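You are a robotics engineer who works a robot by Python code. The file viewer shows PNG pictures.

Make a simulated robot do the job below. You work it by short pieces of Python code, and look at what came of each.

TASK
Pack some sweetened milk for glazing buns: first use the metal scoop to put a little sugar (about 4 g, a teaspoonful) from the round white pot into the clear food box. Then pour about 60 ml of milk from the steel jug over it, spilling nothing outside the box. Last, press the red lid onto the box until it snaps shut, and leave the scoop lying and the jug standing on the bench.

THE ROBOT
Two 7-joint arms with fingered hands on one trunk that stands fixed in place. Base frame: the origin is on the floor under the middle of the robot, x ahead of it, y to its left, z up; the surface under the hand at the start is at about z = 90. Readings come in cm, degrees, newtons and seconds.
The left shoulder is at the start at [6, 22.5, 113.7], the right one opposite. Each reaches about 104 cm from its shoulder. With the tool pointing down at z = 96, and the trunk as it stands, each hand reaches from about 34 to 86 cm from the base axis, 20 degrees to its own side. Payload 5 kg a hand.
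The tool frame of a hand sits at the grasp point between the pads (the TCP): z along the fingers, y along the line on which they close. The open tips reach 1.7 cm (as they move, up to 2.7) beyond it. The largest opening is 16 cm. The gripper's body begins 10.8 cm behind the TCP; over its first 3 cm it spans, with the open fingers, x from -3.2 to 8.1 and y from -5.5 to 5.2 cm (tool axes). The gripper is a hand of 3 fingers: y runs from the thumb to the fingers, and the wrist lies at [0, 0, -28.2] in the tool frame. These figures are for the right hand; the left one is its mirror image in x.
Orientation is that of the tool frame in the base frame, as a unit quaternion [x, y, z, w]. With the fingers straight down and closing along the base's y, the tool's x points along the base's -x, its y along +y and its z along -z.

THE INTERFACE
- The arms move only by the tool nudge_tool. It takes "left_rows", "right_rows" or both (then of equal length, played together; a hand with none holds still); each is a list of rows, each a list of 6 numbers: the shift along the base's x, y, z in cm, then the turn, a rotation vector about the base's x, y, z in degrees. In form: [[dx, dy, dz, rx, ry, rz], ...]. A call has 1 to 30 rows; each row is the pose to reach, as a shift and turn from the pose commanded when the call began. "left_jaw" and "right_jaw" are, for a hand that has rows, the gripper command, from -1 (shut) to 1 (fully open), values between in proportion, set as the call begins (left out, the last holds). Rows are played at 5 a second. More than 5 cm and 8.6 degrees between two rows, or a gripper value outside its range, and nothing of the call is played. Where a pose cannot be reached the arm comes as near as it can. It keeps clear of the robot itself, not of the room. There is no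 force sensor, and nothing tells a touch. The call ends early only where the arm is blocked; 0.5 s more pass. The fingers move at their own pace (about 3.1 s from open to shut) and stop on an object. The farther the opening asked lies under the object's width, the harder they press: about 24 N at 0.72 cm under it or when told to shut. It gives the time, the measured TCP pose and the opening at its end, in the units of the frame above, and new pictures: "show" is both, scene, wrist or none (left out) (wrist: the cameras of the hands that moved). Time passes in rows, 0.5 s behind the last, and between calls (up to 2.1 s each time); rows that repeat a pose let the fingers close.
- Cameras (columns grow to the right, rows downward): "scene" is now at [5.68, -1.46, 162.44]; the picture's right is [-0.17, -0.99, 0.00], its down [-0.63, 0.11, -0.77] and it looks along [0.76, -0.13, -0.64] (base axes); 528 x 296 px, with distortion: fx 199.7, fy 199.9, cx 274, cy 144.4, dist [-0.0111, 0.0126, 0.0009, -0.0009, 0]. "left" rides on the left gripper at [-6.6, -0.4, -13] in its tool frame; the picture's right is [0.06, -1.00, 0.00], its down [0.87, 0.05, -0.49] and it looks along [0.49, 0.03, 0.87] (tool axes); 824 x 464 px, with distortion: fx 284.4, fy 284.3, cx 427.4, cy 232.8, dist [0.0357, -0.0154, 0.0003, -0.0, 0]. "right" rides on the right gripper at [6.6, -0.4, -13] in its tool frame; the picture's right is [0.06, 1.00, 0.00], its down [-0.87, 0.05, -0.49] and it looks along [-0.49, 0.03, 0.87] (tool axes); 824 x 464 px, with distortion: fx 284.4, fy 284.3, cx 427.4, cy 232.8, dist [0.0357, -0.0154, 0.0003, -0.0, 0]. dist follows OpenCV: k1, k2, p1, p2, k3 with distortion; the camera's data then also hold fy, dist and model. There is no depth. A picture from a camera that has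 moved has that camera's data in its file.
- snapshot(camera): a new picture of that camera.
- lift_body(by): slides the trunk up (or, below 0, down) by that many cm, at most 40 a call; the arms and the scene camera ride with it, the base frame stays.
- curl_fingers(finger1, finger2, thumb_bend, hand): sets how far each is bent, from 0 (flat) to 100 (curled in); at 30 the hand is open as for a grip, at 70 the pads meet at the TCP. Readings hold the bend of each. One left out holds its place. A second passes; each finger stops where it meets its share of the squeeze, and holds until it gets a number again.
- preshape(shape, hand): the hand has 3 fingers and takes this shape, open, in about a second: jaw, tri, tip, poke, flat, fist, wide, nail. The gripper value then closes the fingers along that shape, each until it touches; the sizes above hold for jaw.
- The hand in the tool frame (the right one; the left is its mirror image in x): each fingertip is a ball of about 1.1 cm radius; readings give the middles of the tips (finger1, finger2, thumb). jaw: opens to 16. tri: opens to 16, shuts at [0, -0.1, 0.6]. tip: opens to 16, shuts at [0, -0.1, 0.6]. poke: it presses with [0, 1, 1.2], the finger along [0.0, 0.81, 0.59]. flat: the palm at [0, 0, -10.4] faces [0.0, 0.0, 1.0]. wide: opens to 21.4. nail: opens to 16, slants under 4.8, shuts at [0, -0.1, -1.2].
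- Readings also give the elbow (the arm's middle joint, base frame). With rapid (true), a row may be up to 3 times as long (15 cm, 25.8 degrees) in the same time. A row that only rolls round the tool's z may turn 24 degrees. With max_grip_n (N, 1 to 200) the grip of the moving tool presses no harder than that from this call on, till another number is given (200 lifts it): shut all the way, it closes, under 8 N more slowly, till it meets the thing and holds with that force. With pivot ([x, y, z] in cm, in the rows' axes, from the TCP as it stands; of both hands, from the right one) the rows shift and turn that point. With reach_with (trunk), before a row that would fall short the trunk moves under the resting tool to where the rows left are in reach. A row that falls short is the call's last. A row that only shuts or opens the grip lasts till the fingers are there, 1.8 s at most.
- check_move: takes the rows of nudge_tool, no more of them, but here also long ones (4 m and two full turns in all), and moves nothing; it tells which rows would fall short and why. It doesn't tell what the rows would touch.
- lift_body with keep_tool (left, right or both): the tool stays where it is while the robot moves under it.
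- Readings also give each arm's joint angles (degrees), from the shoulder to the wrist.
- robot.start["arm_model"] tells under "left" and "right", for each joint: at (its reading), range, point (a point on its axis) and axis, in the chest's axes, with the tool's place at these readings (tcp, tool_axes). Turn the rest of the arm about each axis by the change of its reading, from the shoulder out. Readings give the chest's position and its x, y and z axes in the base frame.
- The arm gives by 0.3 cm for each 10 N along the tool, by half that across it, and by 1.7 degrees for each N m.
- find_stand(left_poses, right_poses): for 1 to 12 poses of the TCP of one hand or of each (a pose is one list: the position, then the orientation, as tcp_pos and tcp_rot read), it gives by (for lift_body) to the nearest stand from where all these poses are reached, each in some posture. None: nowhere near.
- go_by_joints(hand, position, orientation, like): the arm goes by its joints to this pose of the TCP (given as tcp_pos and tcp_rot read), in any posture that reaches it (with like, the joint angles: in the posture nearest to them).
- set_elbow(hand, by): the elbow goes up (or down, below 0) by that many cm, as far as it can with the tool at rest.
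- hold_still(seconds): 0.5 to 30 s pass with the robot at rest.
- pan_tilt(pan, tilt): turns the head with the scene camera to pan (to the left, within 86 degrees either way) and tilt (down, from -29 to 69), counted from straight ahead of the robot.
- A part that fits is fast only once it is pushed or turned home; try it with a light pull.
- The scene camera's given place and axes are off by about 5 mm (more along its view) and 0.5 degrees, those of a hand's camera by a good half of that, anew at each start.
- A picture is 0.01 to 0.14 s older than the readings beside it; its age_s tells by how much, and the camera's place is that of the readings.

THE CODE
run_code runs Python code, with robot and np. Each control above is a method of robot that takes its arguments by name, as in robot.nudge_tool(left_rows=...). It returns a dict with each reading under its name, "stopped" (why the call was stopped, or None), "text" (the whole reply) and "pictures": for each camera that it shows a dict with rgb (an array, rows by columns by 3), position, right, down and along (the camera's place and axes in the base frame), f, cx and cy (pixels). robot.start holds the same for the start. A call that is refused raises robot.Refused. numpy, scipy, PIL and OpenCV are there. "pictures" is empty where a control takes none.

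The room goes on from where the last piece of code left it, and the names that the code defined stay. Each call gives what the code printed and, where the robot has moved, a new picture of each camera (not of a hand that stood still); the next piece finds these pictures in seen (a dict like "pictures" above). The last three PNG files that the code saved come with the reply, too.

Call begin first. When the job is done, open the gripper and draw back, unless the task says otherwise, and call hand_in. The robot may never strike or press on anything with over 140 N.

Request:
begin()

```text
The code runs in /workdir/runs/start0.
time: 0.0
left_tcp_pos: [48.19, 41.33, 118.88]
left_tcp_rot: [-0.001, 1.0, 0.0, 0.0]
left_opening: 16.01
left_shape: jaw
left_bend: [30.0, 30.0, 30.0]
left_fingertips: [[-1.5, 9.07, 0.6], [1.55, 9.14, 0.61], [0.01, -9.23, 0.45]]
left_joint angles: [9.1, 4.6, 0.7, 94.8, -48.4, 93.7, 57.3]
left_elbow: [12.86, 37.1, 150.39]
right_tcp_pos: [65.12, -15.16, 117.86]
right_tcp_rot: [0.001, 1.0, 0.0, 0.0]
right_opening: 16.0
right_shape: jaw
right_bend: [30.0, 30.0, 30.0]
right_fingertips: [[1.47, 9.02, 0.78], [-1.54, 9.06, 0.73], [-0.06, -9.18, 0.52]]
right_joint angles: [-2.9, 37.2, 25.8, 65.3, -68.6, 109.4, -97.2]
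right_elbow: [32.92, -29.87, 142.83]
trunk travel left (down, up): [-52.5, 6.5]
chest position: [0.08, -0.03, 113.78]
chest axes: [[1.0, -0.0002, -0.0001], [0.0002, 1.0, -0.0001], [0.0001, 0.0001, 1.0]]
head pan, tilt: [-9.6, 39.7]
at 0 s; pictures: scene, right, left
```

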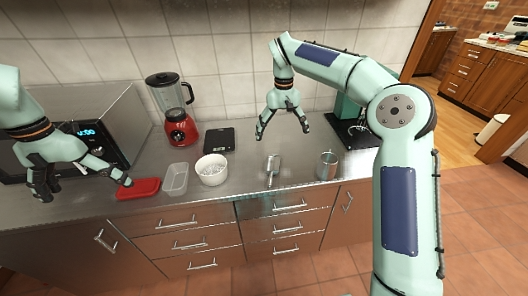

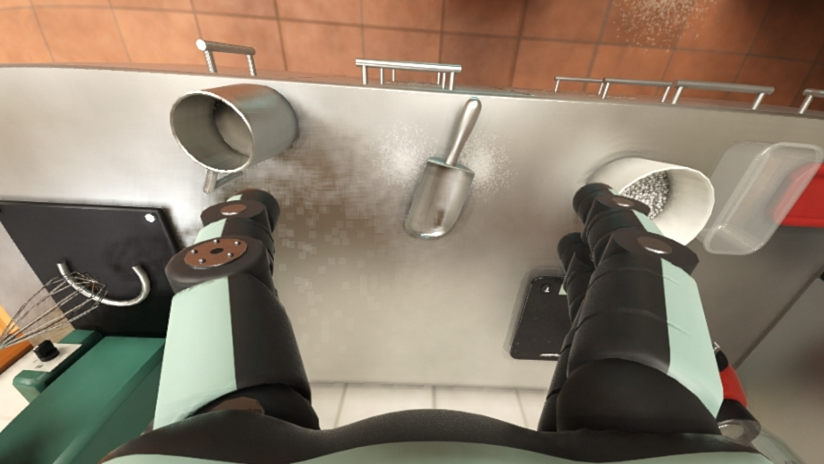

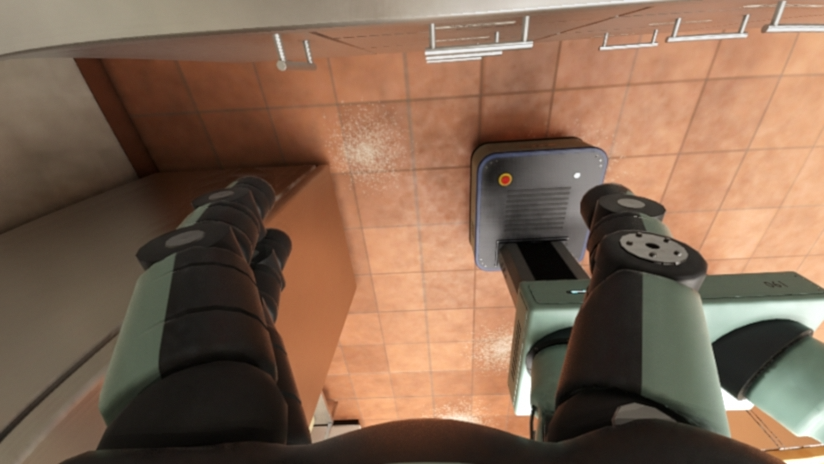

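```python
import numpy as np, cv2, json
from PIL import Image
from scipy.spatial.transform import Rotation as R
print(robot.start.keys())
for k,v in robot.start['pictures'].items():
    print(k,{a:(b if a!='rgb' else b.shape) for a,b in v.items()})
print(robot.start['arm_model'])
im=Image.fromarray(robot.start['pictures']['scene']['rgb']).crop((80,60,400,230)).resize((1600,850),Image.LANCZOS); im.save('a.png')
im=Image.fromarray(robot.start['pictures']['right']['rgb']).resize((1648,928),Image.LANCZOS); im.save('b.png')
```

```text
dict_keys(['stopped', 'text', 'time', 'left_tcp_pos', 'left_tcp_rot', 'left_opening', 'left_shape', 'left_bend', 'left_fingertips', 'left_joint angles', 'left_elbow', 'right_tcp_pos', 'right_tcp_rot', 'right_opening', 'right_shape', 'right_bend', 'right_fingertips', 'right_joint angles', 'right_elbow', 'trunk travel left (down, up)', 'chest position', 'chest axes', 'head pan, tilt', 'pictures', 'arm_model'])
scene {'position': array([  5.68,  -1.46, 162.44]), 'right': array([-1.678e-01, -9.858e-01,  1.000e-04]), 'down': array([-0.6294,  0.107 , -0.7697]), 'along': array([ 0.7588, -0.1292, -0.6384]), 'f': 199.7, 'cx': 274.0, 'cy': 144.4, 'fy': 199.9, 'dist': array([-0.0111,  0.0126,  0.0009, -0.0009,  0.    ]), 'model': 'radial', 'age_s': 0.073, 'rgb': (296, 528, 3)}
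right {'position': array([ 58.57, -15.59, 130.77]), 'right': array([-0.0607,  0.9981,  0.001 ]), 'down': array([0.8692, 0.0524, 0.4918]), 'along': array([ 0.4909,  0.0307, -0.8707]), 'f': 284.4, 'cx': 427.4, 'cy': 232.8, 'fy': 284.3, 'dist': array([ 0.0357, -0.0154,  0.0003, -0.    ,  0.    ]), 'model': 'radial', 'age_s': 0.068, 'rgb': (464, 824, 3)}
left {'position': array([ 54.86,  40.9 , 132.  ]), 'right': array([-6.27e-02, -9.98e-01, -1.00e-04]), 'down': array([-0.869 ,  0.0545,  0.4917]), 'along': array([-0.4908,  0.031 , -0.8707]), 'f': 284.4, 'cx': 427.4, 'cy': 232.8, 'fy': 284.3, 'dist': array([ 0.0357, -0.0154,  0.0003, -0.    ,  0.    ]), 'model': 'radial', 'age_s': 0.083, 'rgb': (464, 824, 3)}
{'left': {'at': [9.06, 4.61, 0.69, 94.77, -48.39, 93.65, 57.3], 'range': [[-129.0, 129.0], [-84.0, 118.0], [-147.0, 147.0], [2.0, 147.0], [-164.0, 164.0], [-164.0, 164.0], [-172.0, 172.0]], 'point': [[5.99, 16.62, -16.03], [5.99, 22.47, 0.01], [6.95, 26.74, 11.24], [13.02, 37.1, 36.96], [24.68, 39.4, 38.24], [48.13, 41.3, 33.38], [48.13, 41.3, 26.38]], 'axis': [[-0.0001, 0.3428, 0.9394], [-0.1575, 0.9277, -0.3386], [-0.0793, -0.3536, -0.932], [-0.1456, 0.929, -0.3401], [-0.9762, -0.0789, 0.2023], [-0.4677, 0.7287, 0.5002], [-0.0001, -0.0001, 1.0]], 'slides': [False, False, False, False, False, False, False], 'tcp': [48.14, 41.3, 5.21], 'tool_axes': [[-1.0, 0.0003, -0.0001], [0.0003, 1.0, 0.0001], [0.0001, 0.0001, -1.0]]}, 'right': {'at': [-2.89, 37.16, 25.83, 65.33, -68.56, 109.43, -97.19], 'range': [[-129.0, 129.0], [-84.0, 118.0], [-147.0, 147.0], [2.0, 147.0], [-164.0, 164.0], [-164.0, 164.0], [-172.0, 172.0]], 'point': [[5.99, -16.63, -16.04], [5.99, -22.49, 0.01], [13.26, -25.44, 9.15], [32.92, -29.87, 29.14], [43.91, -26.45, 32.39], [65.12, -15.16, 32.38], [65.13,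 -15.16, 25.38]], 'axis': [[0.0001, 0.343, -0.9394], [-0.0505, 0.9382, 0.3425], [0.6033, -0.2447, 0.7591], [-0.3922, 0.7377, 0.5495], [0.8829, 0.4696, -0.0003], [0.1093, 0.8593, -0.4997], [0.0002, 0.0005, -1.0]], 'slides': [False, False, False, False, False, False, False], 'tcp': [65.13, -15.15, 4.21], 'tool_axes': [[-1.0, 0.0009, -0.0002], [0.0009, 1.0, 0.0005], [0.0002, 0.0005, -1.0]]}}
at 0 s; pictures: a.png, b.png
```

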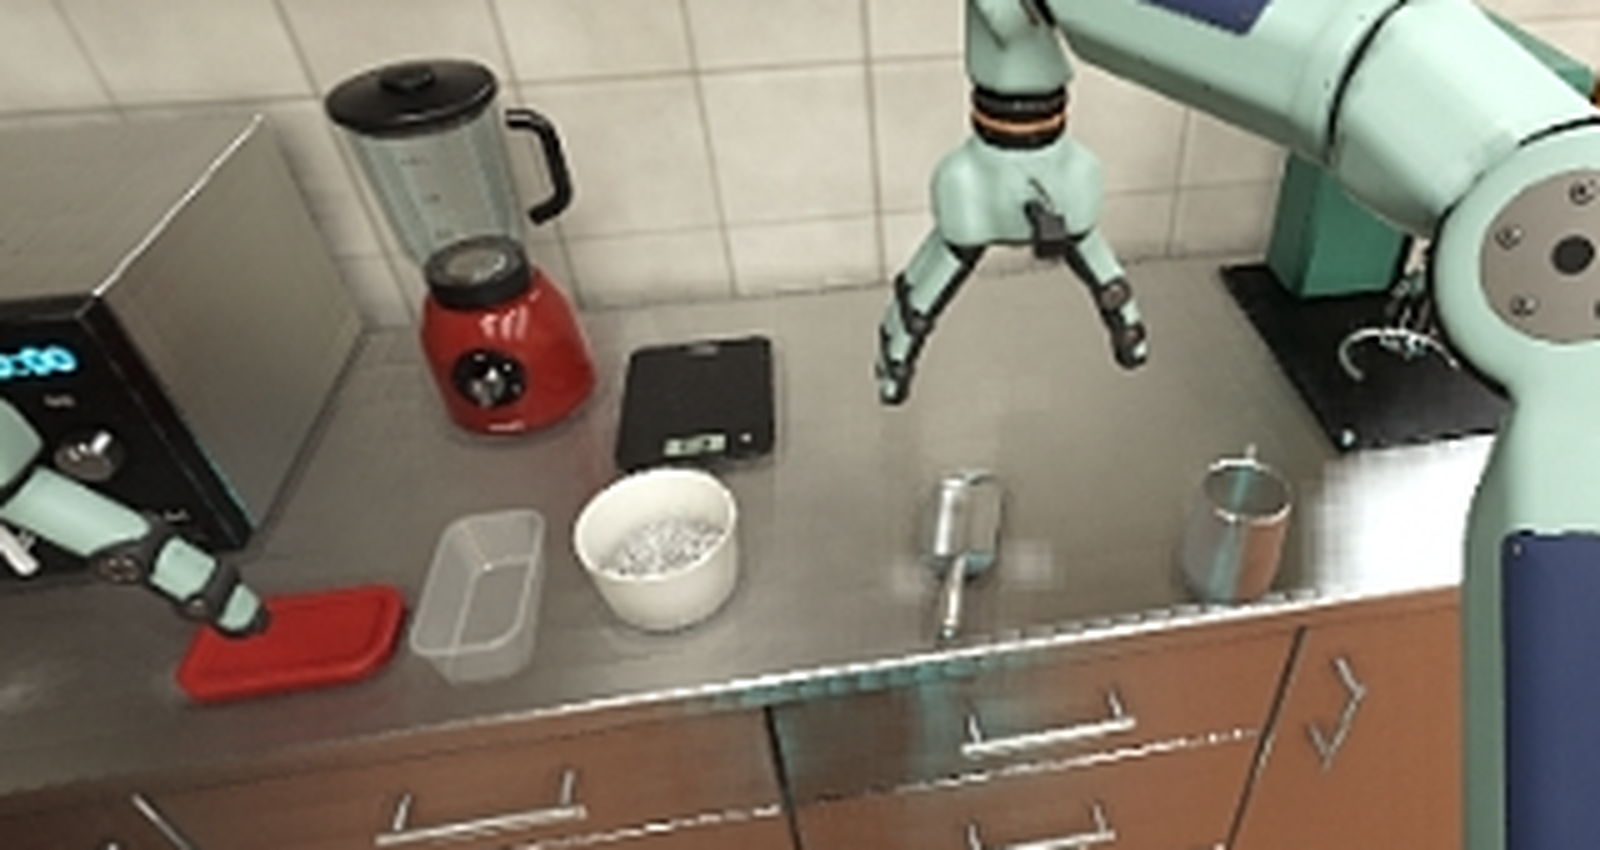

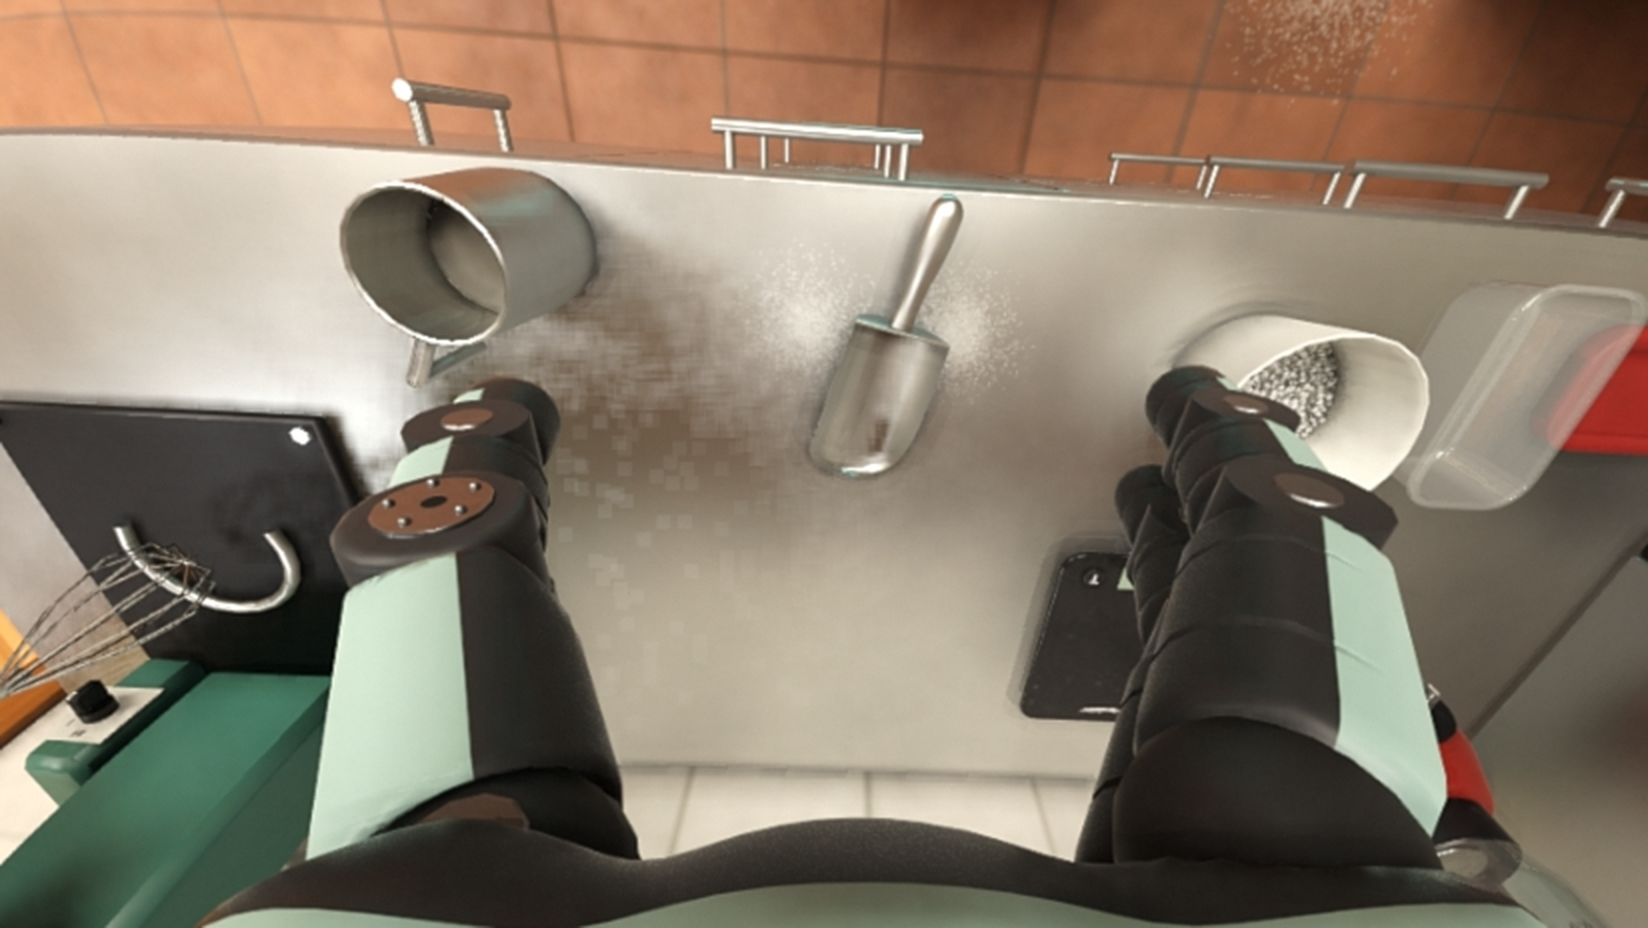

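```python
np.set_printoptions(precision=2,suppress=True)
def Kd(p): return np.array([[p['f'],0,p['cx']],[0,p.get('fy',p['f']),p['cy']],[0,0,1.]]),np.array(p['dist'],float)
def ray(p,u,v):
    K,d=Kd(p)
    x=cv2.undistortPointsIter(np.array([[[u,v]]],float),K,d,None,None,(3,100,1e-9))[0,0]
    r=x[0]*np.array(p['right'])+x[1]*np.array(p['down'])+np.array(p['along'])
    return r/np.linalg.norm(r)
def hit(p,u,v,z):
    r=ray(p,u,v);o=np.array(p['position']);return o+r*(z-o[2])/r[2]
def proj(p,X):
    X=np.atleast_2d(np.array(X,float))-np.array(p['position'])
    c=np.stack([X@p['right'],X@p['down'],X@p['along']],1)
    K,d=Kd(p)
    return cv2.projectPoints(c,np.zeros(3),np.zeros(3),K,d)[0][:,0]
def tri(obs):
    A=np.zeros((3,3));b=np.zeros(3)
    for p,u,v in obs:
        r=ray(p,u,v);M=np.eye(3)-np.outer(r,r);A+=M;b+=M@p['position']
    X=np.linalg.solve(A,b)
    return X,[np.round(proj(p,X)[0]-[u,v],1) for p,u,v in obs]
S0=robot.start['pictures']['scene'];R0=robot.start['pictures']['right']
def s(u,v): return (S0,80+u/5,60+v/5)
def r_(u,v): return (R0,u/2,v/2)
print('handle end',tri([s(950,632),r_(948,200)]))
print('scoop tip',tri([s(970,472),r_(850,474)]))
print('jug rim',tri([s(1245,490),r_(422,260)]))
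print('pot rim',tri([s(657,524),r_(1335,425)]))
print('scale corner',tri([s(773,340),r_(1022,714)]))
print('mixer corner',tri([s(1340,448),r_(328,417)]))
for n,(u,v) in dict(box=(480,630),lid=(290,645),pot=(660,580),edge1=(600,720),edge2=(1300,600),mw=(248,545),wall=(900,285)).items():
    print(n,hit(*s(u,v),90))
```

```text
handle end (array([61.43, -9.36, 91.51]), [array([0.5, 0.1]), array([1.5, 0.8])])
scoop tip (array([ 81.26, -14.45,  92.03]), [array([0.2, 0.1]), array([0.7, 0.4])])
jug rim (array([ 64.98, -36.32, 101.27]), [array([-0.,  0.]), array([-0.1,  0. ])])
pot rim (array([72.43, 15.5 , 98.14]), [array([0.3, 0.4]), array([1.2, 1.4])])
scale corner (array([110.74,   5.55,  90.6 ]), [array([0.1, 0.2]), array([0.2, 0.9])])
mixer corner (array([ 79.64, -54.87,  90.52]), [array([-0.4,  0.5]), array([-2.5,  1.1])])
box [70.11 32.74 90.  ]
lid [71.22 49.16 90.  ]
pot [73.49 17.01 90.  ]
edge1 [58.54 20.91 90.  ]
edge2 [ 60.89 -42.24  90.  ]
mw [85.04 57.53 90.  ]
wall [122.17 -11.62  90.  ]
at 0 s; pictures: none, as the robot has not moved
```

```python
from scipy.spatial.transform import Slerp
last=dict(robot.start)
cmd={h:[np.array(last[h+'_tcp_pos'],float),R.from_quat([0,1,0,0])] for h in('left','right')}
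DOWN=R.from_quat([0,1,0,0])
def rv(x,y,z): return R.from_rotvec(np.radians([x,y,z]))
def meas(h): return np.array(last[h+'_tcp_pos'],float),R.from_quat(last[h+'_tcp_rot'])
def upd(r):
    for k,v in r.items():
        if k!='pictures': last[k]=v
    return r
def rows_of(h,poses):
    p0,r0=cmd[h]
    return [list(map(float,np.r_[p-p0,np.degrees((r*r0.inv()).as_rotvec())])) for p,r in poses]
def interp(a,b,step=3.,ang=6.,n=None,smooth=False):
    d=np.linalg.norm(np.array(b[0])-a[0]);th=np.degrees((b[1]*a[1].inv()).magnitude())
    if n is None: n=max(1,int(np.ceil(max(d/step,th/ang)*(1.5 if smooth else 1))))
    w=(b[1]*a[1].inv()).as_rotvec()
    ts=np.arange(1,n+1)/n
    if smooth: ts=3*ts**2-2*ts**3
    return [(a[0]+(np.array(b[0])-a[0])*t,R.from_rotvec(w*t)*a[1]) for t in ts]
def play(h,poses,jaw=None,show=None,quiet=False,**kw):
    r=None
    for i in range(0,len(poses),30):
        ch=poses[i:i+30]
        a={h+'_rows':rows_of(h,ch)}
        if jaw is not None: a[h+'_jaw']=float(jaw)
        if show and i+30>=len(poses): a['show']=show
        r=upd(robot.nudge_tool(**a,**kw))
        cmd[h]=[np.array(ch[-1][0],float),ch[-1][1]]
        if r['stopped']:
            print('STOPPED',r['stopped']);print(r['text']);cmd[h]=list(meas(h));raise RuntimeError('stopped')
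    p,q=meas(h)
    ep=p-cmd[h][0];er=np.degrees((q*cmd[h][1].inv()).as_rotvec())
    if not quiet: print(h,'t',last['time'],'pos',p,'err',ep,'roterr',er,'open',last[h+'_opening'],'J',last[h+'_joint angles'])
    if np.linalg.norm(ep)>1.0 or np.linalg.norm(er)>4: print('!! big error',r['text'][:600])
    return r
def move(h,p=None,r=None,step=3.,ang=6.,n=None,smooth=False,**kw):
    p=cmd[h][0] if p is None else np.array(p,float); r=cmd[h][1] if r is None else r
    return play(h,interp(cmd[h],(p,r),step,ang,n,smooth),**kw)
def check(h,poses):
    r=robot.check_move(**{h+'_rows':rows_of(h,poses)});print(r['text']);return r
def snap(c):
    r=robot.snapshot(camera=c);return r['pictures'][c]
def crop(p,box,sc,name,grid=False):
    im=Image.fromarray(p['rgb']).crop(box);im=im.resize((int(im.width*sc),int(im.height*sc)),Image.BICUBIC);im.save(name);return im
P={}
r=move('right',[72,10,115],rv(0,10,0)*DOWN,show='both')
P['a']=r['pictures']['right']
print(r['text'])
```

```text
right t 2.1 pos [ 69.27  -0.45 116.2 ] err [ -2.73 -10.45   1.2 ] roterr [-0.02 -4.27 -0.23] open 16.01 J [-24.7, 68.8, 6.1, 10.8, -84.7, 150.4, -130.0]
!! big error time: 2.1
left_tcp_pos: [48.2, 41.38, 118.84]
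left_tcp_rot: [-0.001, 1.0, 0.0, 0.0]
left_opening: 16.01
left_shape: jaw
left_bend: [30.0, 30.0, 30.0]
left_fingertips: [[-1.5, 9.07, 0.6], [1.55, 9.14, 0.61], [0.01, -9.23, 0.45]]
left_joint angles: [9.1, 4.6, 0.7, 94.9, -48.3, 93.5, 57.4]
left_elbow: [13.05, 37.17, 150.85]
right_tcp_pos: [69.27, -0.45, 116.2]
right_tcp_rot: [0.002, 0.999, 0.0, -0.05]
right_opening: 16.01
right_shape: jaw
right_bend: [30.0, 30.0, 30.0]
right_fingertips: [[1.47, 8.92, 0.51], [-1.5, 8.99, 0.58], [-0.06, -9.18, 0.52]]
right_joint angles: [-24.7, 68.8, 6.1, 10.8, -84
time: 2.1
left_tcp_pos: [48.2, 41.38, 118.84]
left_tcp_rot: [-0.001, 1.0, 0.0, 0.0]
left_opening: 16.01
left_shape: jaw
left_bend: [30.0, 30.0, 30.0]
left_fingertips: [[-1.5, 9.07, 0.6], [1.55, 9.14, 0.61], [0.01, -9.23, 0.45]]
left_joint angles: [9.1, 4.6, 0.7, 94.9, -48.3, 93.5, 57.4]
left_elbow: [13.05, 37.17, 150.85]
right_tcp_pos: [69.27, -0.45, 116.2]
right_tcp_rot: [0.002, 0.999, 0.0, -0.05]
right_opening: 16.01
right_shape: jaw
right_bend: [30.0, 30.0, 30.0]
right_fingertips: [[1.47, 8.92, 0.51], [-1.5, 8.99, 0.58], [-0.06, -9.18, 0.52]]
right_joint angles: [-24.7, 68.8, 6.1, 10.8, -84.7, 150.4, -130.0]
right_elbow: [41.26, -10.69, 129.66]
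right hand out of reach, approached as far as the arm can: row 6 (row 6: the arm is stretched; short by 2.2 cm and 1.0 degrees)
right joints allow a turn about the tool's z of: [310.0, -50.0]
trunk travel left (down, up): [-52.5, 6.5]
chest position: [-0.07, 0.0, 113.77]
chest axes: [[1.0, 0.0, -0.0002], [0.0, 1.0, -0.0003], [0.0002, 0.0003, 1.0]]
head pan, tilt: [-9.6, 39.7]
at 2 s; pictures: scene, right
```

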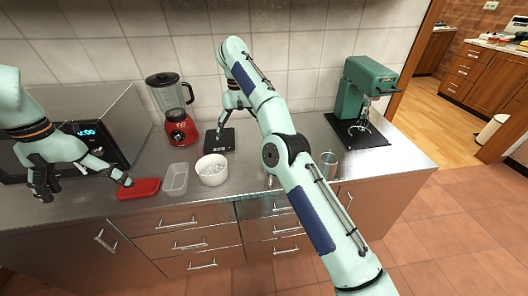

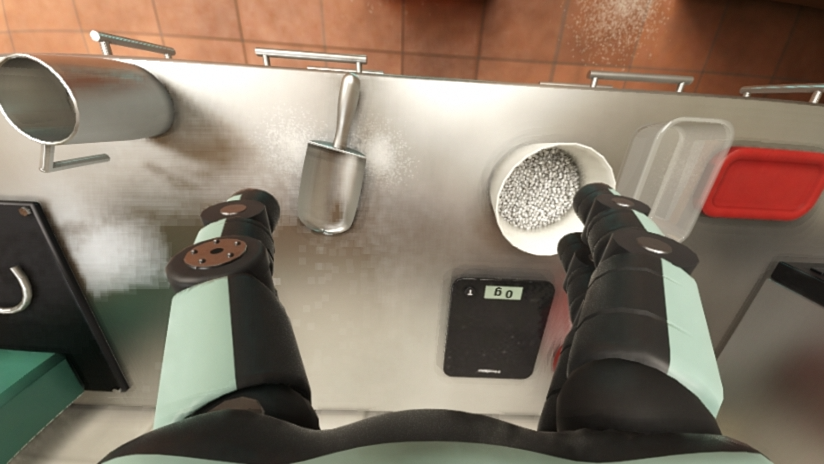

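```python
crop(P['a'],(420,100,824,400),4,'a.png')
AM=robot.start['arm_model']
def fk(h,q,chest=None,full=False):
    m=AM[h];Rm=np.eye(3);t=np.zeros(3);pts=[];axs=[]
    for i in range(7):
        a=np.array(m['axis'][i]);a=a/np.linalg.norm(a);p=np.array(m['point'][i])
        pts.append(Rm@p+t);axs.append(Rm@a)
        Ri=R.from_rotvec(a*np.radians(q[i]-m['at'][i])).as_matrix()
        t=Rm@(p-Ri@p)+t;Rm=Rm@Ri
    c=np.array(last['chest position'] if chest is None else chest)
    pos=Rm@np.array(m['tcp'])+t+c;rot=Rm@np.array(m['tool_axes']).T
    if full: return pos,rot,np.array(pts)+c,np.array(axs)
    return pos,rot
print(fk('right',last['right_joint angles']),last['right_tcp_pos'],meas('right')[1].as_matrix())
r=upd(robot.lift_body(by=6.0));print(r['text'])
for h in cmd: cmd[h]=list(meas(h))
r=move('right',[62,-3,118],DOWN,show='wrist')
```

```text
(array([ 69.11,  -0.5 , 116.27]), array([[-1.  ,  0.01, -0.1 ],
       [ 0.01,  1.  ,  0.  ],
       [ 0.1 ,  0.  , -1.  ]])) [69.27, -0.45, 116.2] [[-0.99  0.   -0.1 ]
 [ 0.    1.    0.  ]
 [ 0.1  -0.   -1.  ]]
time: 3.5
left_tcp_pos: [48.24, 41.34, 124.86]
left_tcp_rot: [-0.001, 1.0, 0.0, 0.0]
left_opening: 16.01
left_shape: jaw
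left_bend: [30.0, 30.0, 30.0]
left_fingertips: [[-1.5, 9.07, 0.6], [1.55, 9.14, 0.61], [0.01, -9.23, 0.45]]
left_joint angles: [9.0, 4.6, 0.5, 94.8, -48.4, 93.7, 57.2]
left_elbow: [13.0, 36.98, 156.54]
right_tcp_pos: [69.15, -0.52, 122.14]
right_tcp_rot: [0.002, 0.999, 0.0, -0.05]
right_opening: 16.01
right_shape: jaw
right_bend: [30.0, 30.0, 30.0]
right_fingertips: [[1.47, 8.92, 0.51], [-1.5, 8.99, 0.58], [-0.06, -9.18, 0.52]]
right_joint angles: [-25.3, 69.2, 1.0, 9.9, -80.9, 151.4, -131.5]
right_elbow: [41.41, -10.26, 135.36]
trunk travel left (down, up): [-58.5, 0.5]
chest position: [0.07, -0.08, 119.72]
chest axes: [[1.0, 0.0, -0.0001], [0.0, 1.0, -0.0001], [0.0001, 0.0001, 1.0]]
head pan, tilt: [-9.6, 39.7]
right t 5.8 pos [ 61.95  -2.81 117.91] err [-0.05  0.19 -0.09] roterr [ 0.11  0.11 -0.  ] open 16.01 J [-9.6, 41.9, 28.6, 74.5, -65.4, 98.1, -76.6]
at 6 s; pictures: scene, right, left, a.png
```

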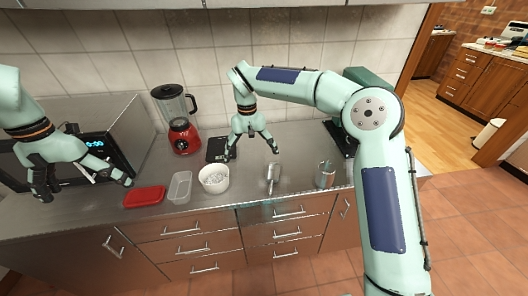

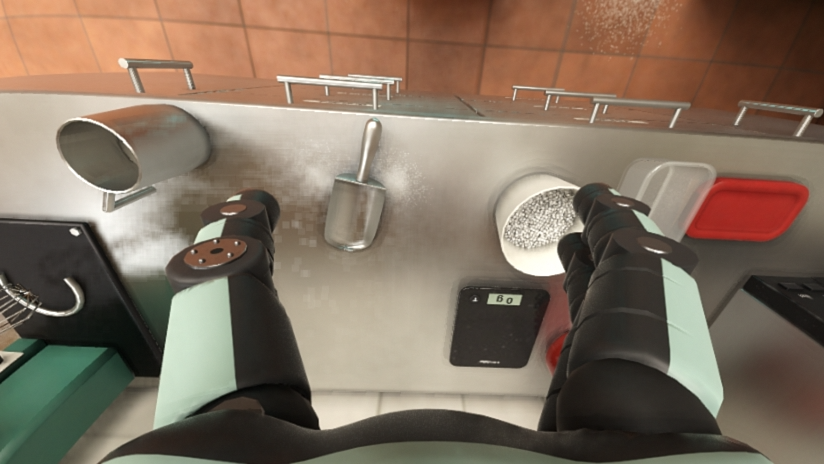

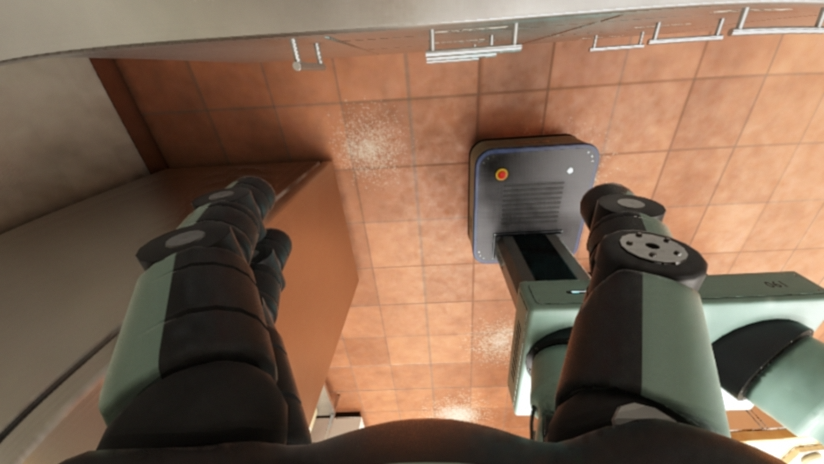

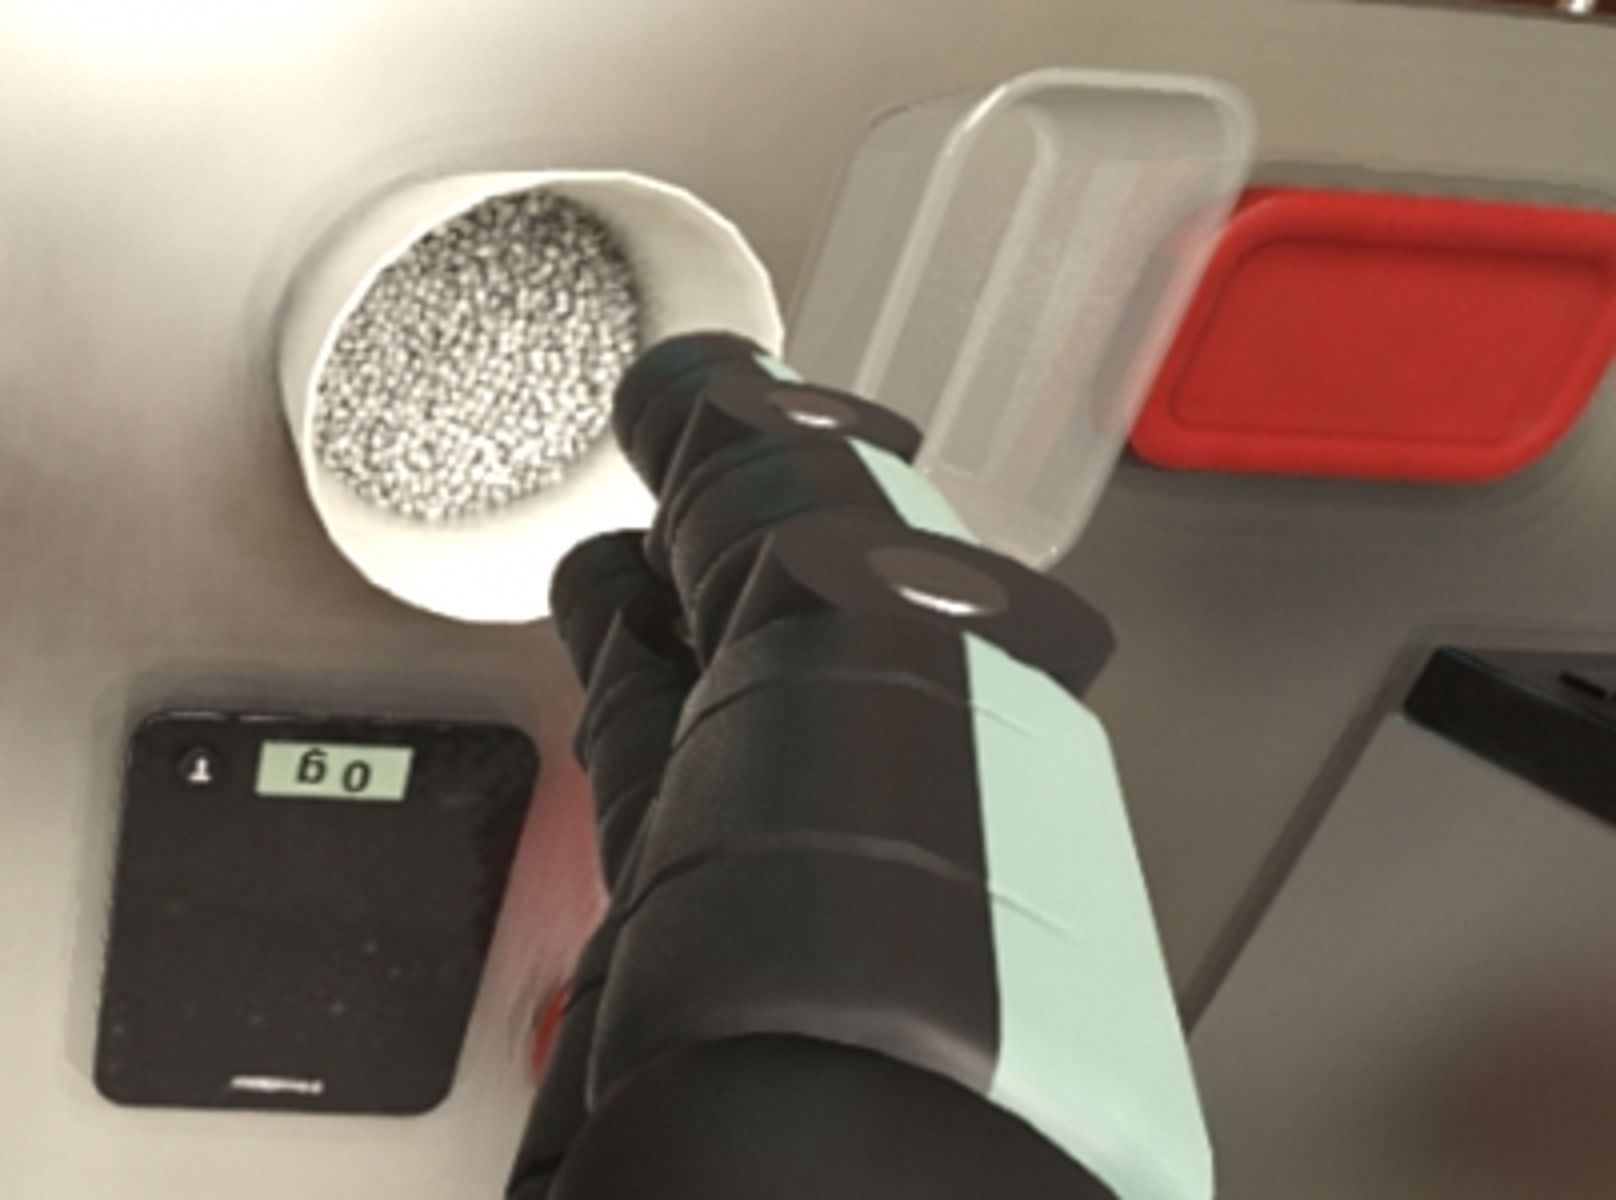

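```python
P['b']=r['pictures']['right']
r=move('right',[68,-12,104],DOWN,show='wrist');P['sc1']=r['pictures']['right']
r=move('right',[68,-12,112],DOWN)
r=move('right',[68,-34,112],DOWN,show='wrist');P['j1']=r['pictures']['right']
r=move('right',[62,-35,110],DOWN,show='wrist');P['j2']=r['pictures']['right']
crop(P['sc1'],(250,0,650,300),4,'a.png');crop(P['j1'],(250,0,650,300),4,'b.png');crop(P['j2'],(250,0,650,300),4,'c.png')
```

```text
right t 7.4 pos [ 67.91 -12.   104.27] err [-0.09  0.    0.27] roterr [0.11 0.   0.  ] open 16.01 J [1.7, 49.3, 25.2, 76.9, -64.5, 81.8, -77.8]
right t 8.5 pos [ 68.12 -11.98 112.04] err [0.12 0.02 0.04] roterr [ 0.11 -0.11  0.  ] open 16.01 J [-2.0, 45.4, 24.2, 70.7, -64.1, 92.4, -85.4]
right t 10.6 pos [ 67.99 -33.78 112.01] err [-0.01  0.22  0.01] roterr [ 0.23 -0.11  0.11] open 16.01 J [15.9, 38.1, 21.9, 70.5, -61.3, 91.4, -106.5]
right t 11.7 pos [ 61.92 -34.82 110.11] err [-0.08  0.18  0.11] roterr [ 0.   -0.23  0.11] open 16.01 J [22.6, 30.2, 25.1, 87.4, -58.1, 81.1, -99.7]
at 12 s; pictures: scene, right, a.png, b.png, c.png
```

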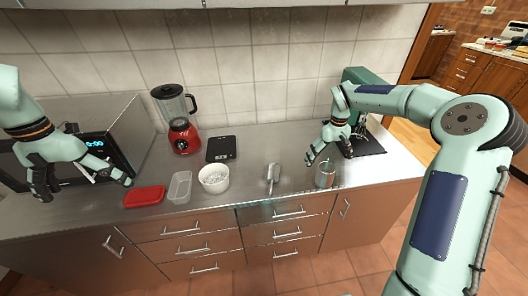

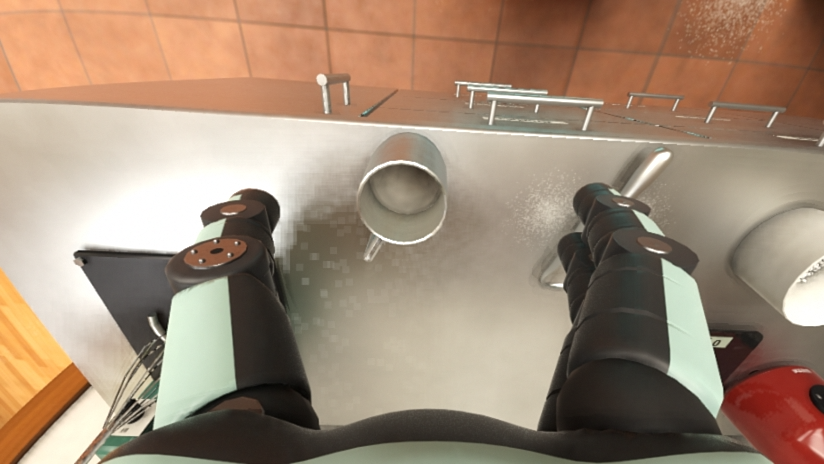

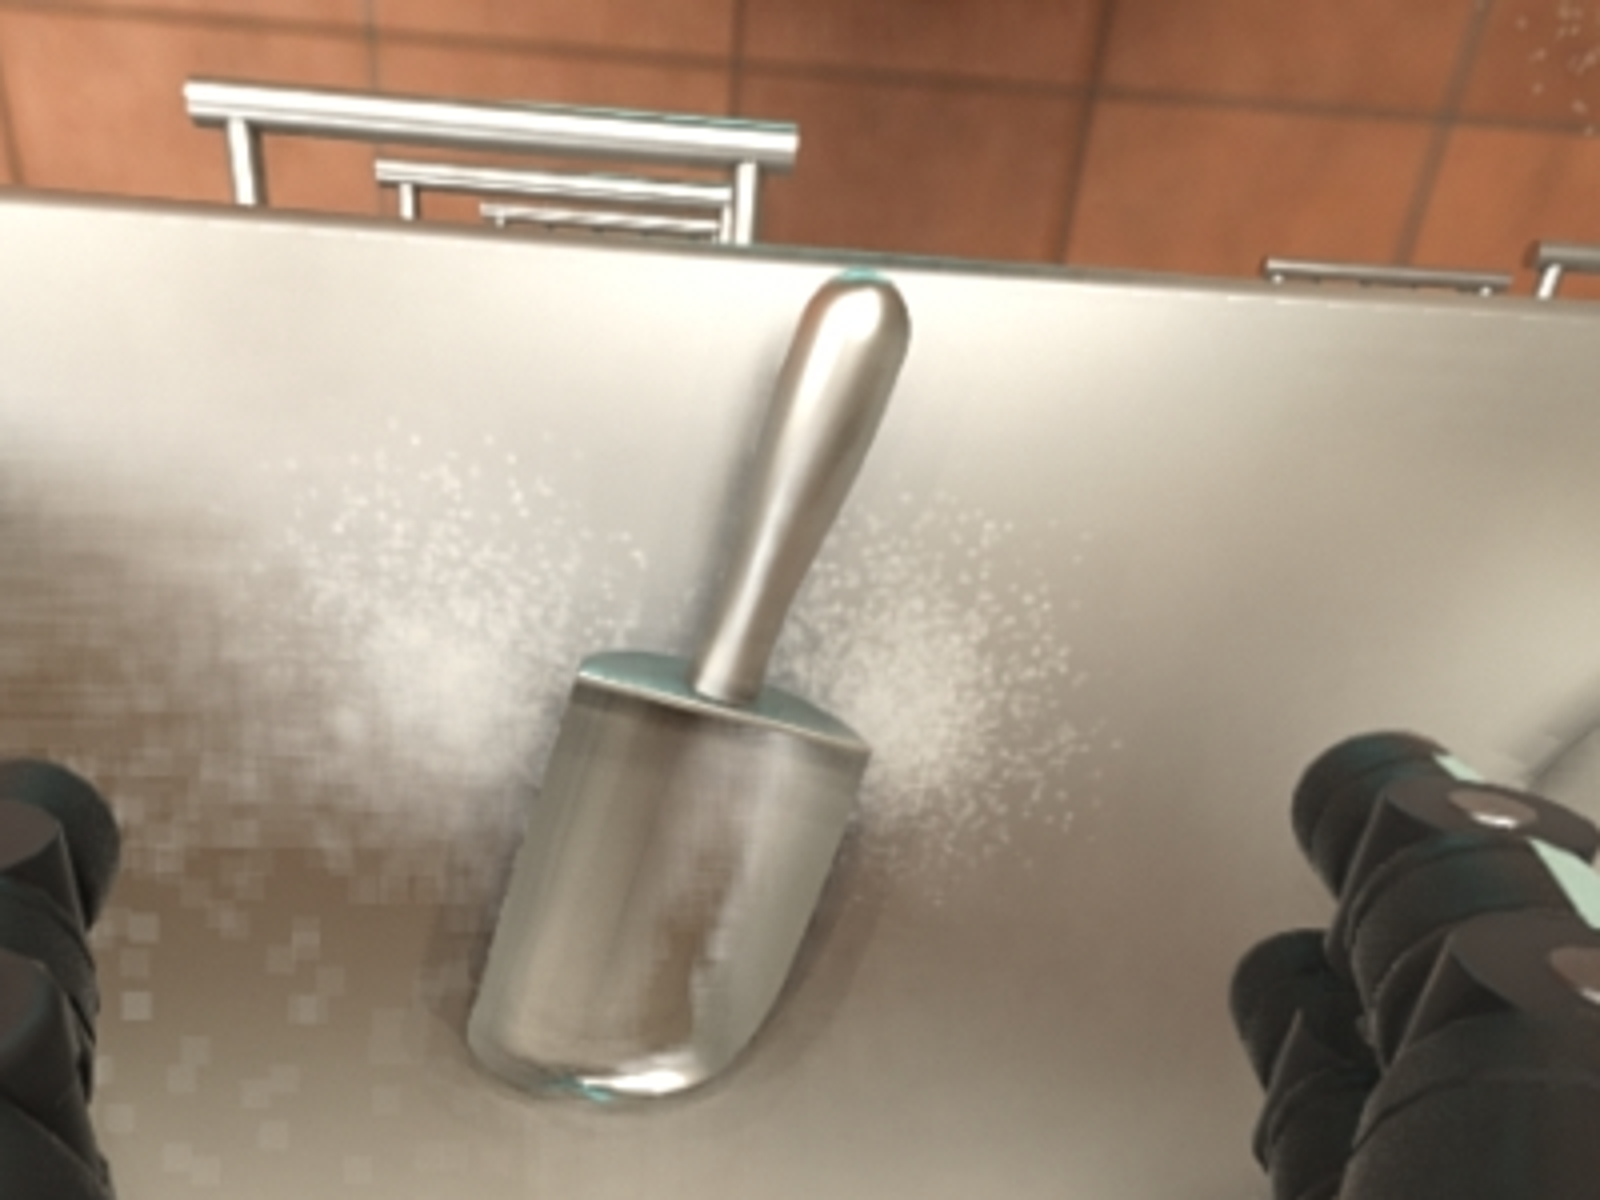

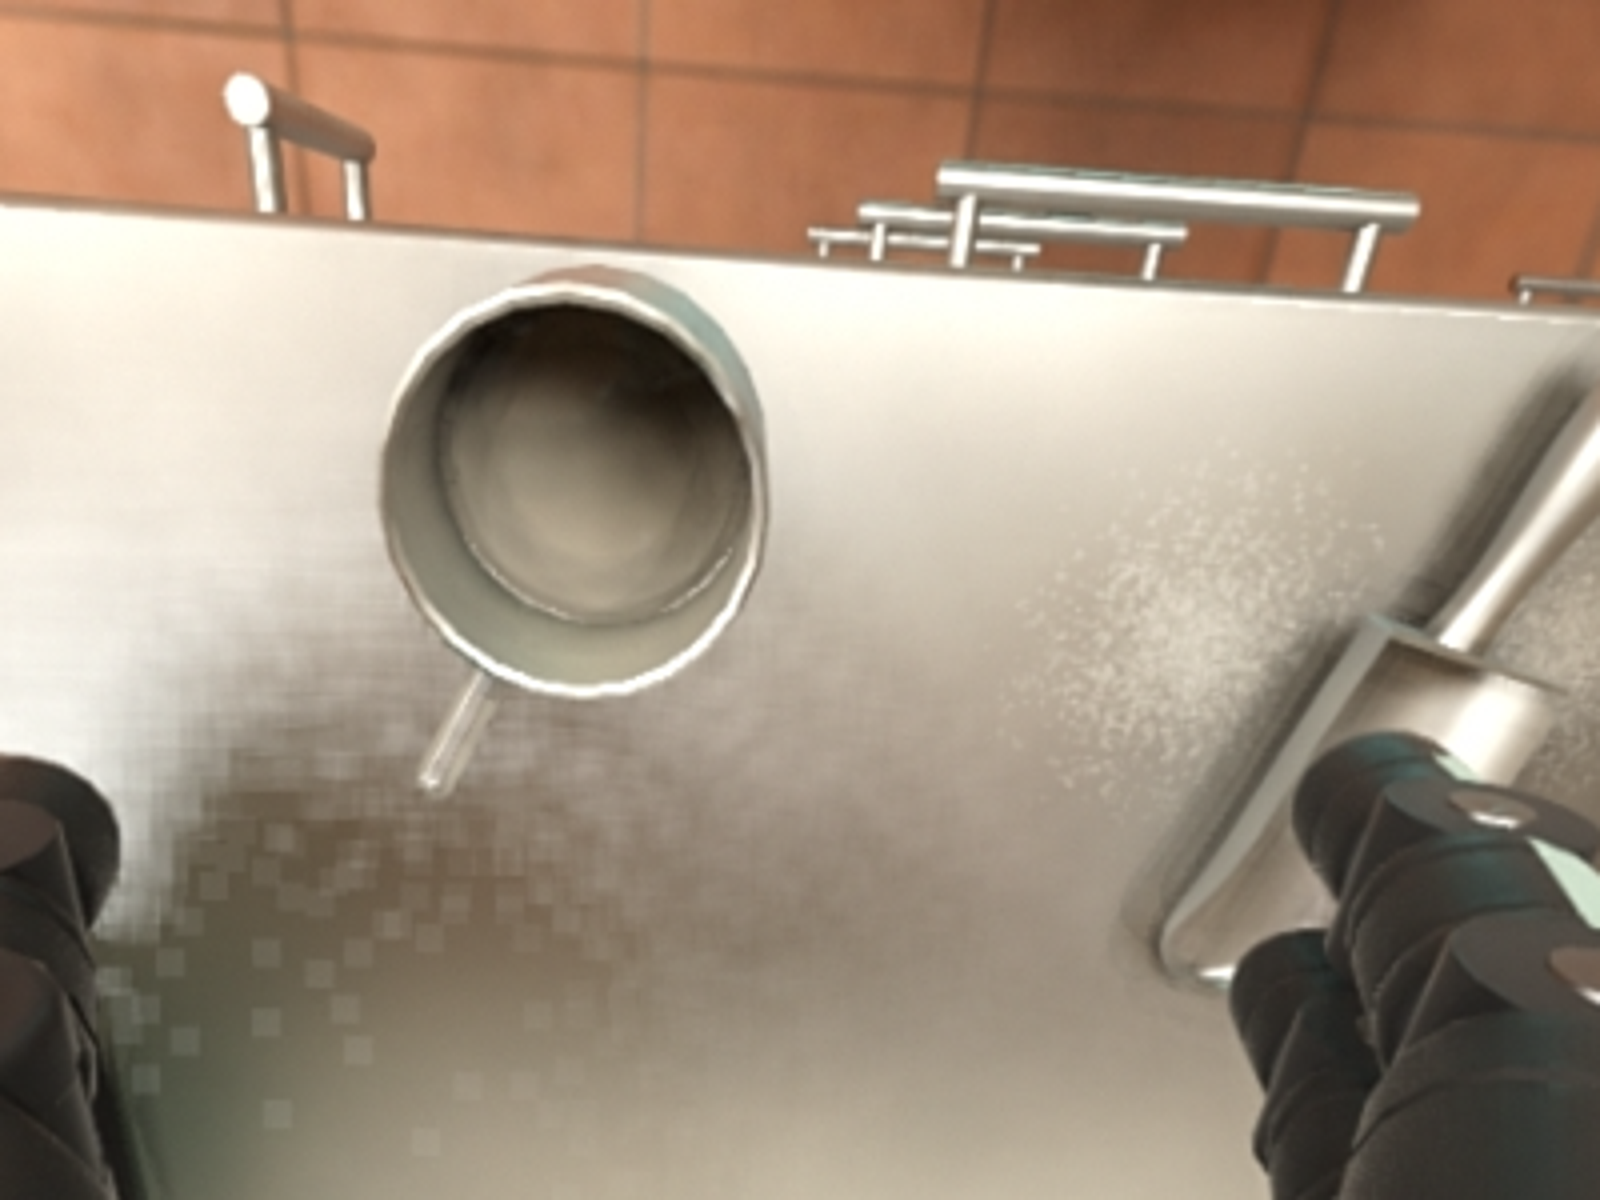

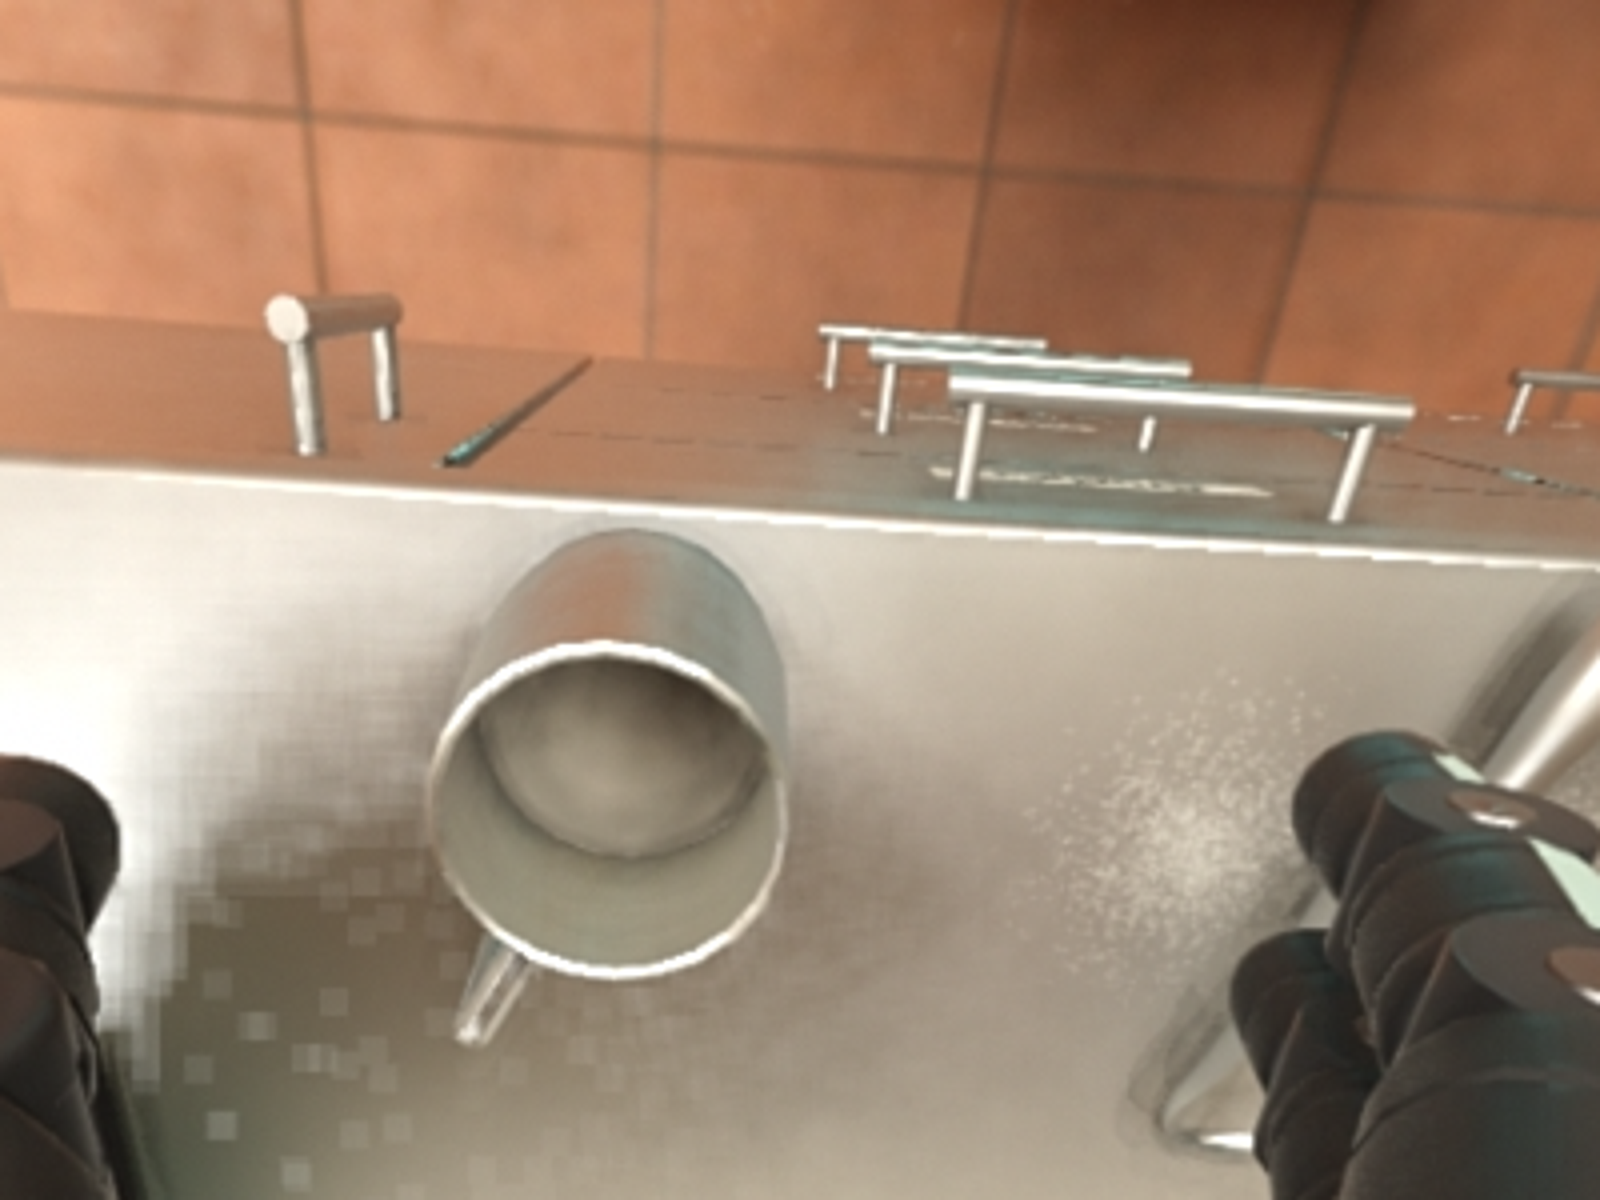

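```python
from scipy.optimize import least_squares
def C(p,pts,x0,y0,sc): return [(p,x0+(u+.5)/sc-.5,y0+(v+.5)/sc-.5) for u,v in pts]
def fitcirc(obs,x0,fix=None):
    rs=[(np.array(p['position']),ray(p,u,v)) for p,u,v in obs]
    def f(x):
        x=x.copy()
        if fix:
            for k,v in fix.items(): x[k]=v
        return [np.linalg.norm((o+r*(x[2]-o[2])/r[2])[:2]-x[:2])-x[3] for o,r in rs]
    s_=least_squares(f,x0);x=s_.x
    if fix:
        for k,v in fix.items(): x[k]=v
    return x,np.std(s_.fun)
rim=C(P['j1'],[(575,290),(385,490),(765,500),(585,693),(435,345),(710,355),(440,625),(720,630)],250,0,4)+C(P['j2'],[(605,648),(432,815),(785,820),(615,973),(480,695),(735,700),(485,930),(740,925)],250,0,4)+C(R0,[(343,235),(400,183),(490,240),(505,290),(460,343),(390,320)],0,0,2)
print('rim',fitcirc(rim,[65,-36,101,4]))
inn=C(P['j1'],[(438,450),(600,626),(480,565),(730,558),(670,612),(530,608)],250,0,4)+C(P['j2'],[(485,765),(630,858),(760,778),(540,828),(720,825)],250,0,4)+C(R0,[(427,230),(440,272),(470,302),(495,312)],0,0,2)
print('inner',fitcirc(inn,[65,-36,94,4]))
base=C(P['j2'],[(635,530),(560,550),(710,555),(510,595),(755,600)],250,0,4)+C(R0,[(595,250),(585,215),(560,185),(590,280)],0,0,2)
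print('base',fitcirc(base,[65,-36,90,4],{2:90}))
print('handle',tri(C(P['j1'],[(430,785)],250,0,4)+C(P['j2'],[(470,1035)],250,0,4)+C(R0,[(413,380)],0,0,2)+[(P['a'],47,169)]))
print('handle low',tri(C(R0,[(483,347)],0,0,2)+[(P['a'],108,158),(P['b'],156,188)]))
print('scoop backL',tri(C(P['sc1'],[(580,672)],250,0,4)+C(R0,[(855,320)],0,0,2)+C(P['j1'],[(1368,618)],250,0,4)+[(P['a'],307.5,142)]))
print('scoop backR',tri(C(P['sc1'],[(870,752)],250,0,4)+C(R0,[(949,346)],0,0,2)+C(P['j1'],[(1567,690)],250,0,4)+[(P['a'],367,157)]))
print('scoop hend',tri(C(P['sc1'],[(856,320)],250,0,4)+C(R0,[(945,213)],0,0,2)+[(P['a'],350.5,84),(P['j2'],658,159)]))
print('scoop neck',tri(C(P['sc1'],[(726,685)],250,0,4)+C(R0,[(902,325)],0,0,2)+C(P['j1'],[(1457,640)],250,0,4)+[(P['a'],340,145)]))
print('scoop tip',tri(C(P['sc1'],[(605,1100)],250,0,4)+C(R0,[(850,476)],0,0,2)+C(P['j1'],[(1205,985)],250,0,4)+[(P['a'],325,235)]))
crop(P['a'],(270,50,420,250),6,'a.png');crop(P['j2'],(480,120,720,320),6,'b.png')
```

```text
rim (array([ 65.53, -36.67, 100.63,   3.81]), np.float64(0.06539297148969765))
inner (array([ 65.7 , -36.8 ,  93.9 ,   3.99]), np.float64(0.0890006442254215))
base (array([ 65.58, -36.73,  90.  ,   4.17]), np.float64(0.04910301234483208))
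handle (array([ 72.34, -40.3 ,  99.05]), [array([-0.1, -1.4]), array([-0.6,  0.3]), array([1.8, 0.8]), array([-1.4,  0.1])])
handle low (array([ 72.41, -40.55,  91.91]), [array([-0.2, -1. ]), array([ 1.1, -0.2]), array([-0.6,  1.3])])
scoop backL (array([ 68.81, -14.91,  92.48]), [array([-3.5, -1.2]), array([ 0.3, -0.4]), array([0.5, 1.9]), array([ 1.7, -0.3])])
scoop backR (array([70.5 , -8.02, 91.74]), [array([-1.7, -1.2]), array([1.5, 0.1]), array([ 0.1, -0.3]), array([-0.4,  1.1])])
scoop hend (array([62.07, -9.58, 91.82]), [array([-3.6,  3.7]), array([1.1, 0.3]), array([ 0.2, -0.2]), array([ 2. , -2.4])])
scoop neck (array([ 69.3 , -11.49,  91.27]), [array([-1.7, -0.7]), array([ 1. , -0.3]), array([ 0.3, -0.5]), array([0. , 1.3])])
scoop tip (array([ 82.57, -14.56,  90.02]), [array([-4.6, -0.5]), array([-0.2,  0.3]), array([1.6, 0.9]), array([ 2.9, -0.6])])
at 12 s; pictures: a.png, b.png
```

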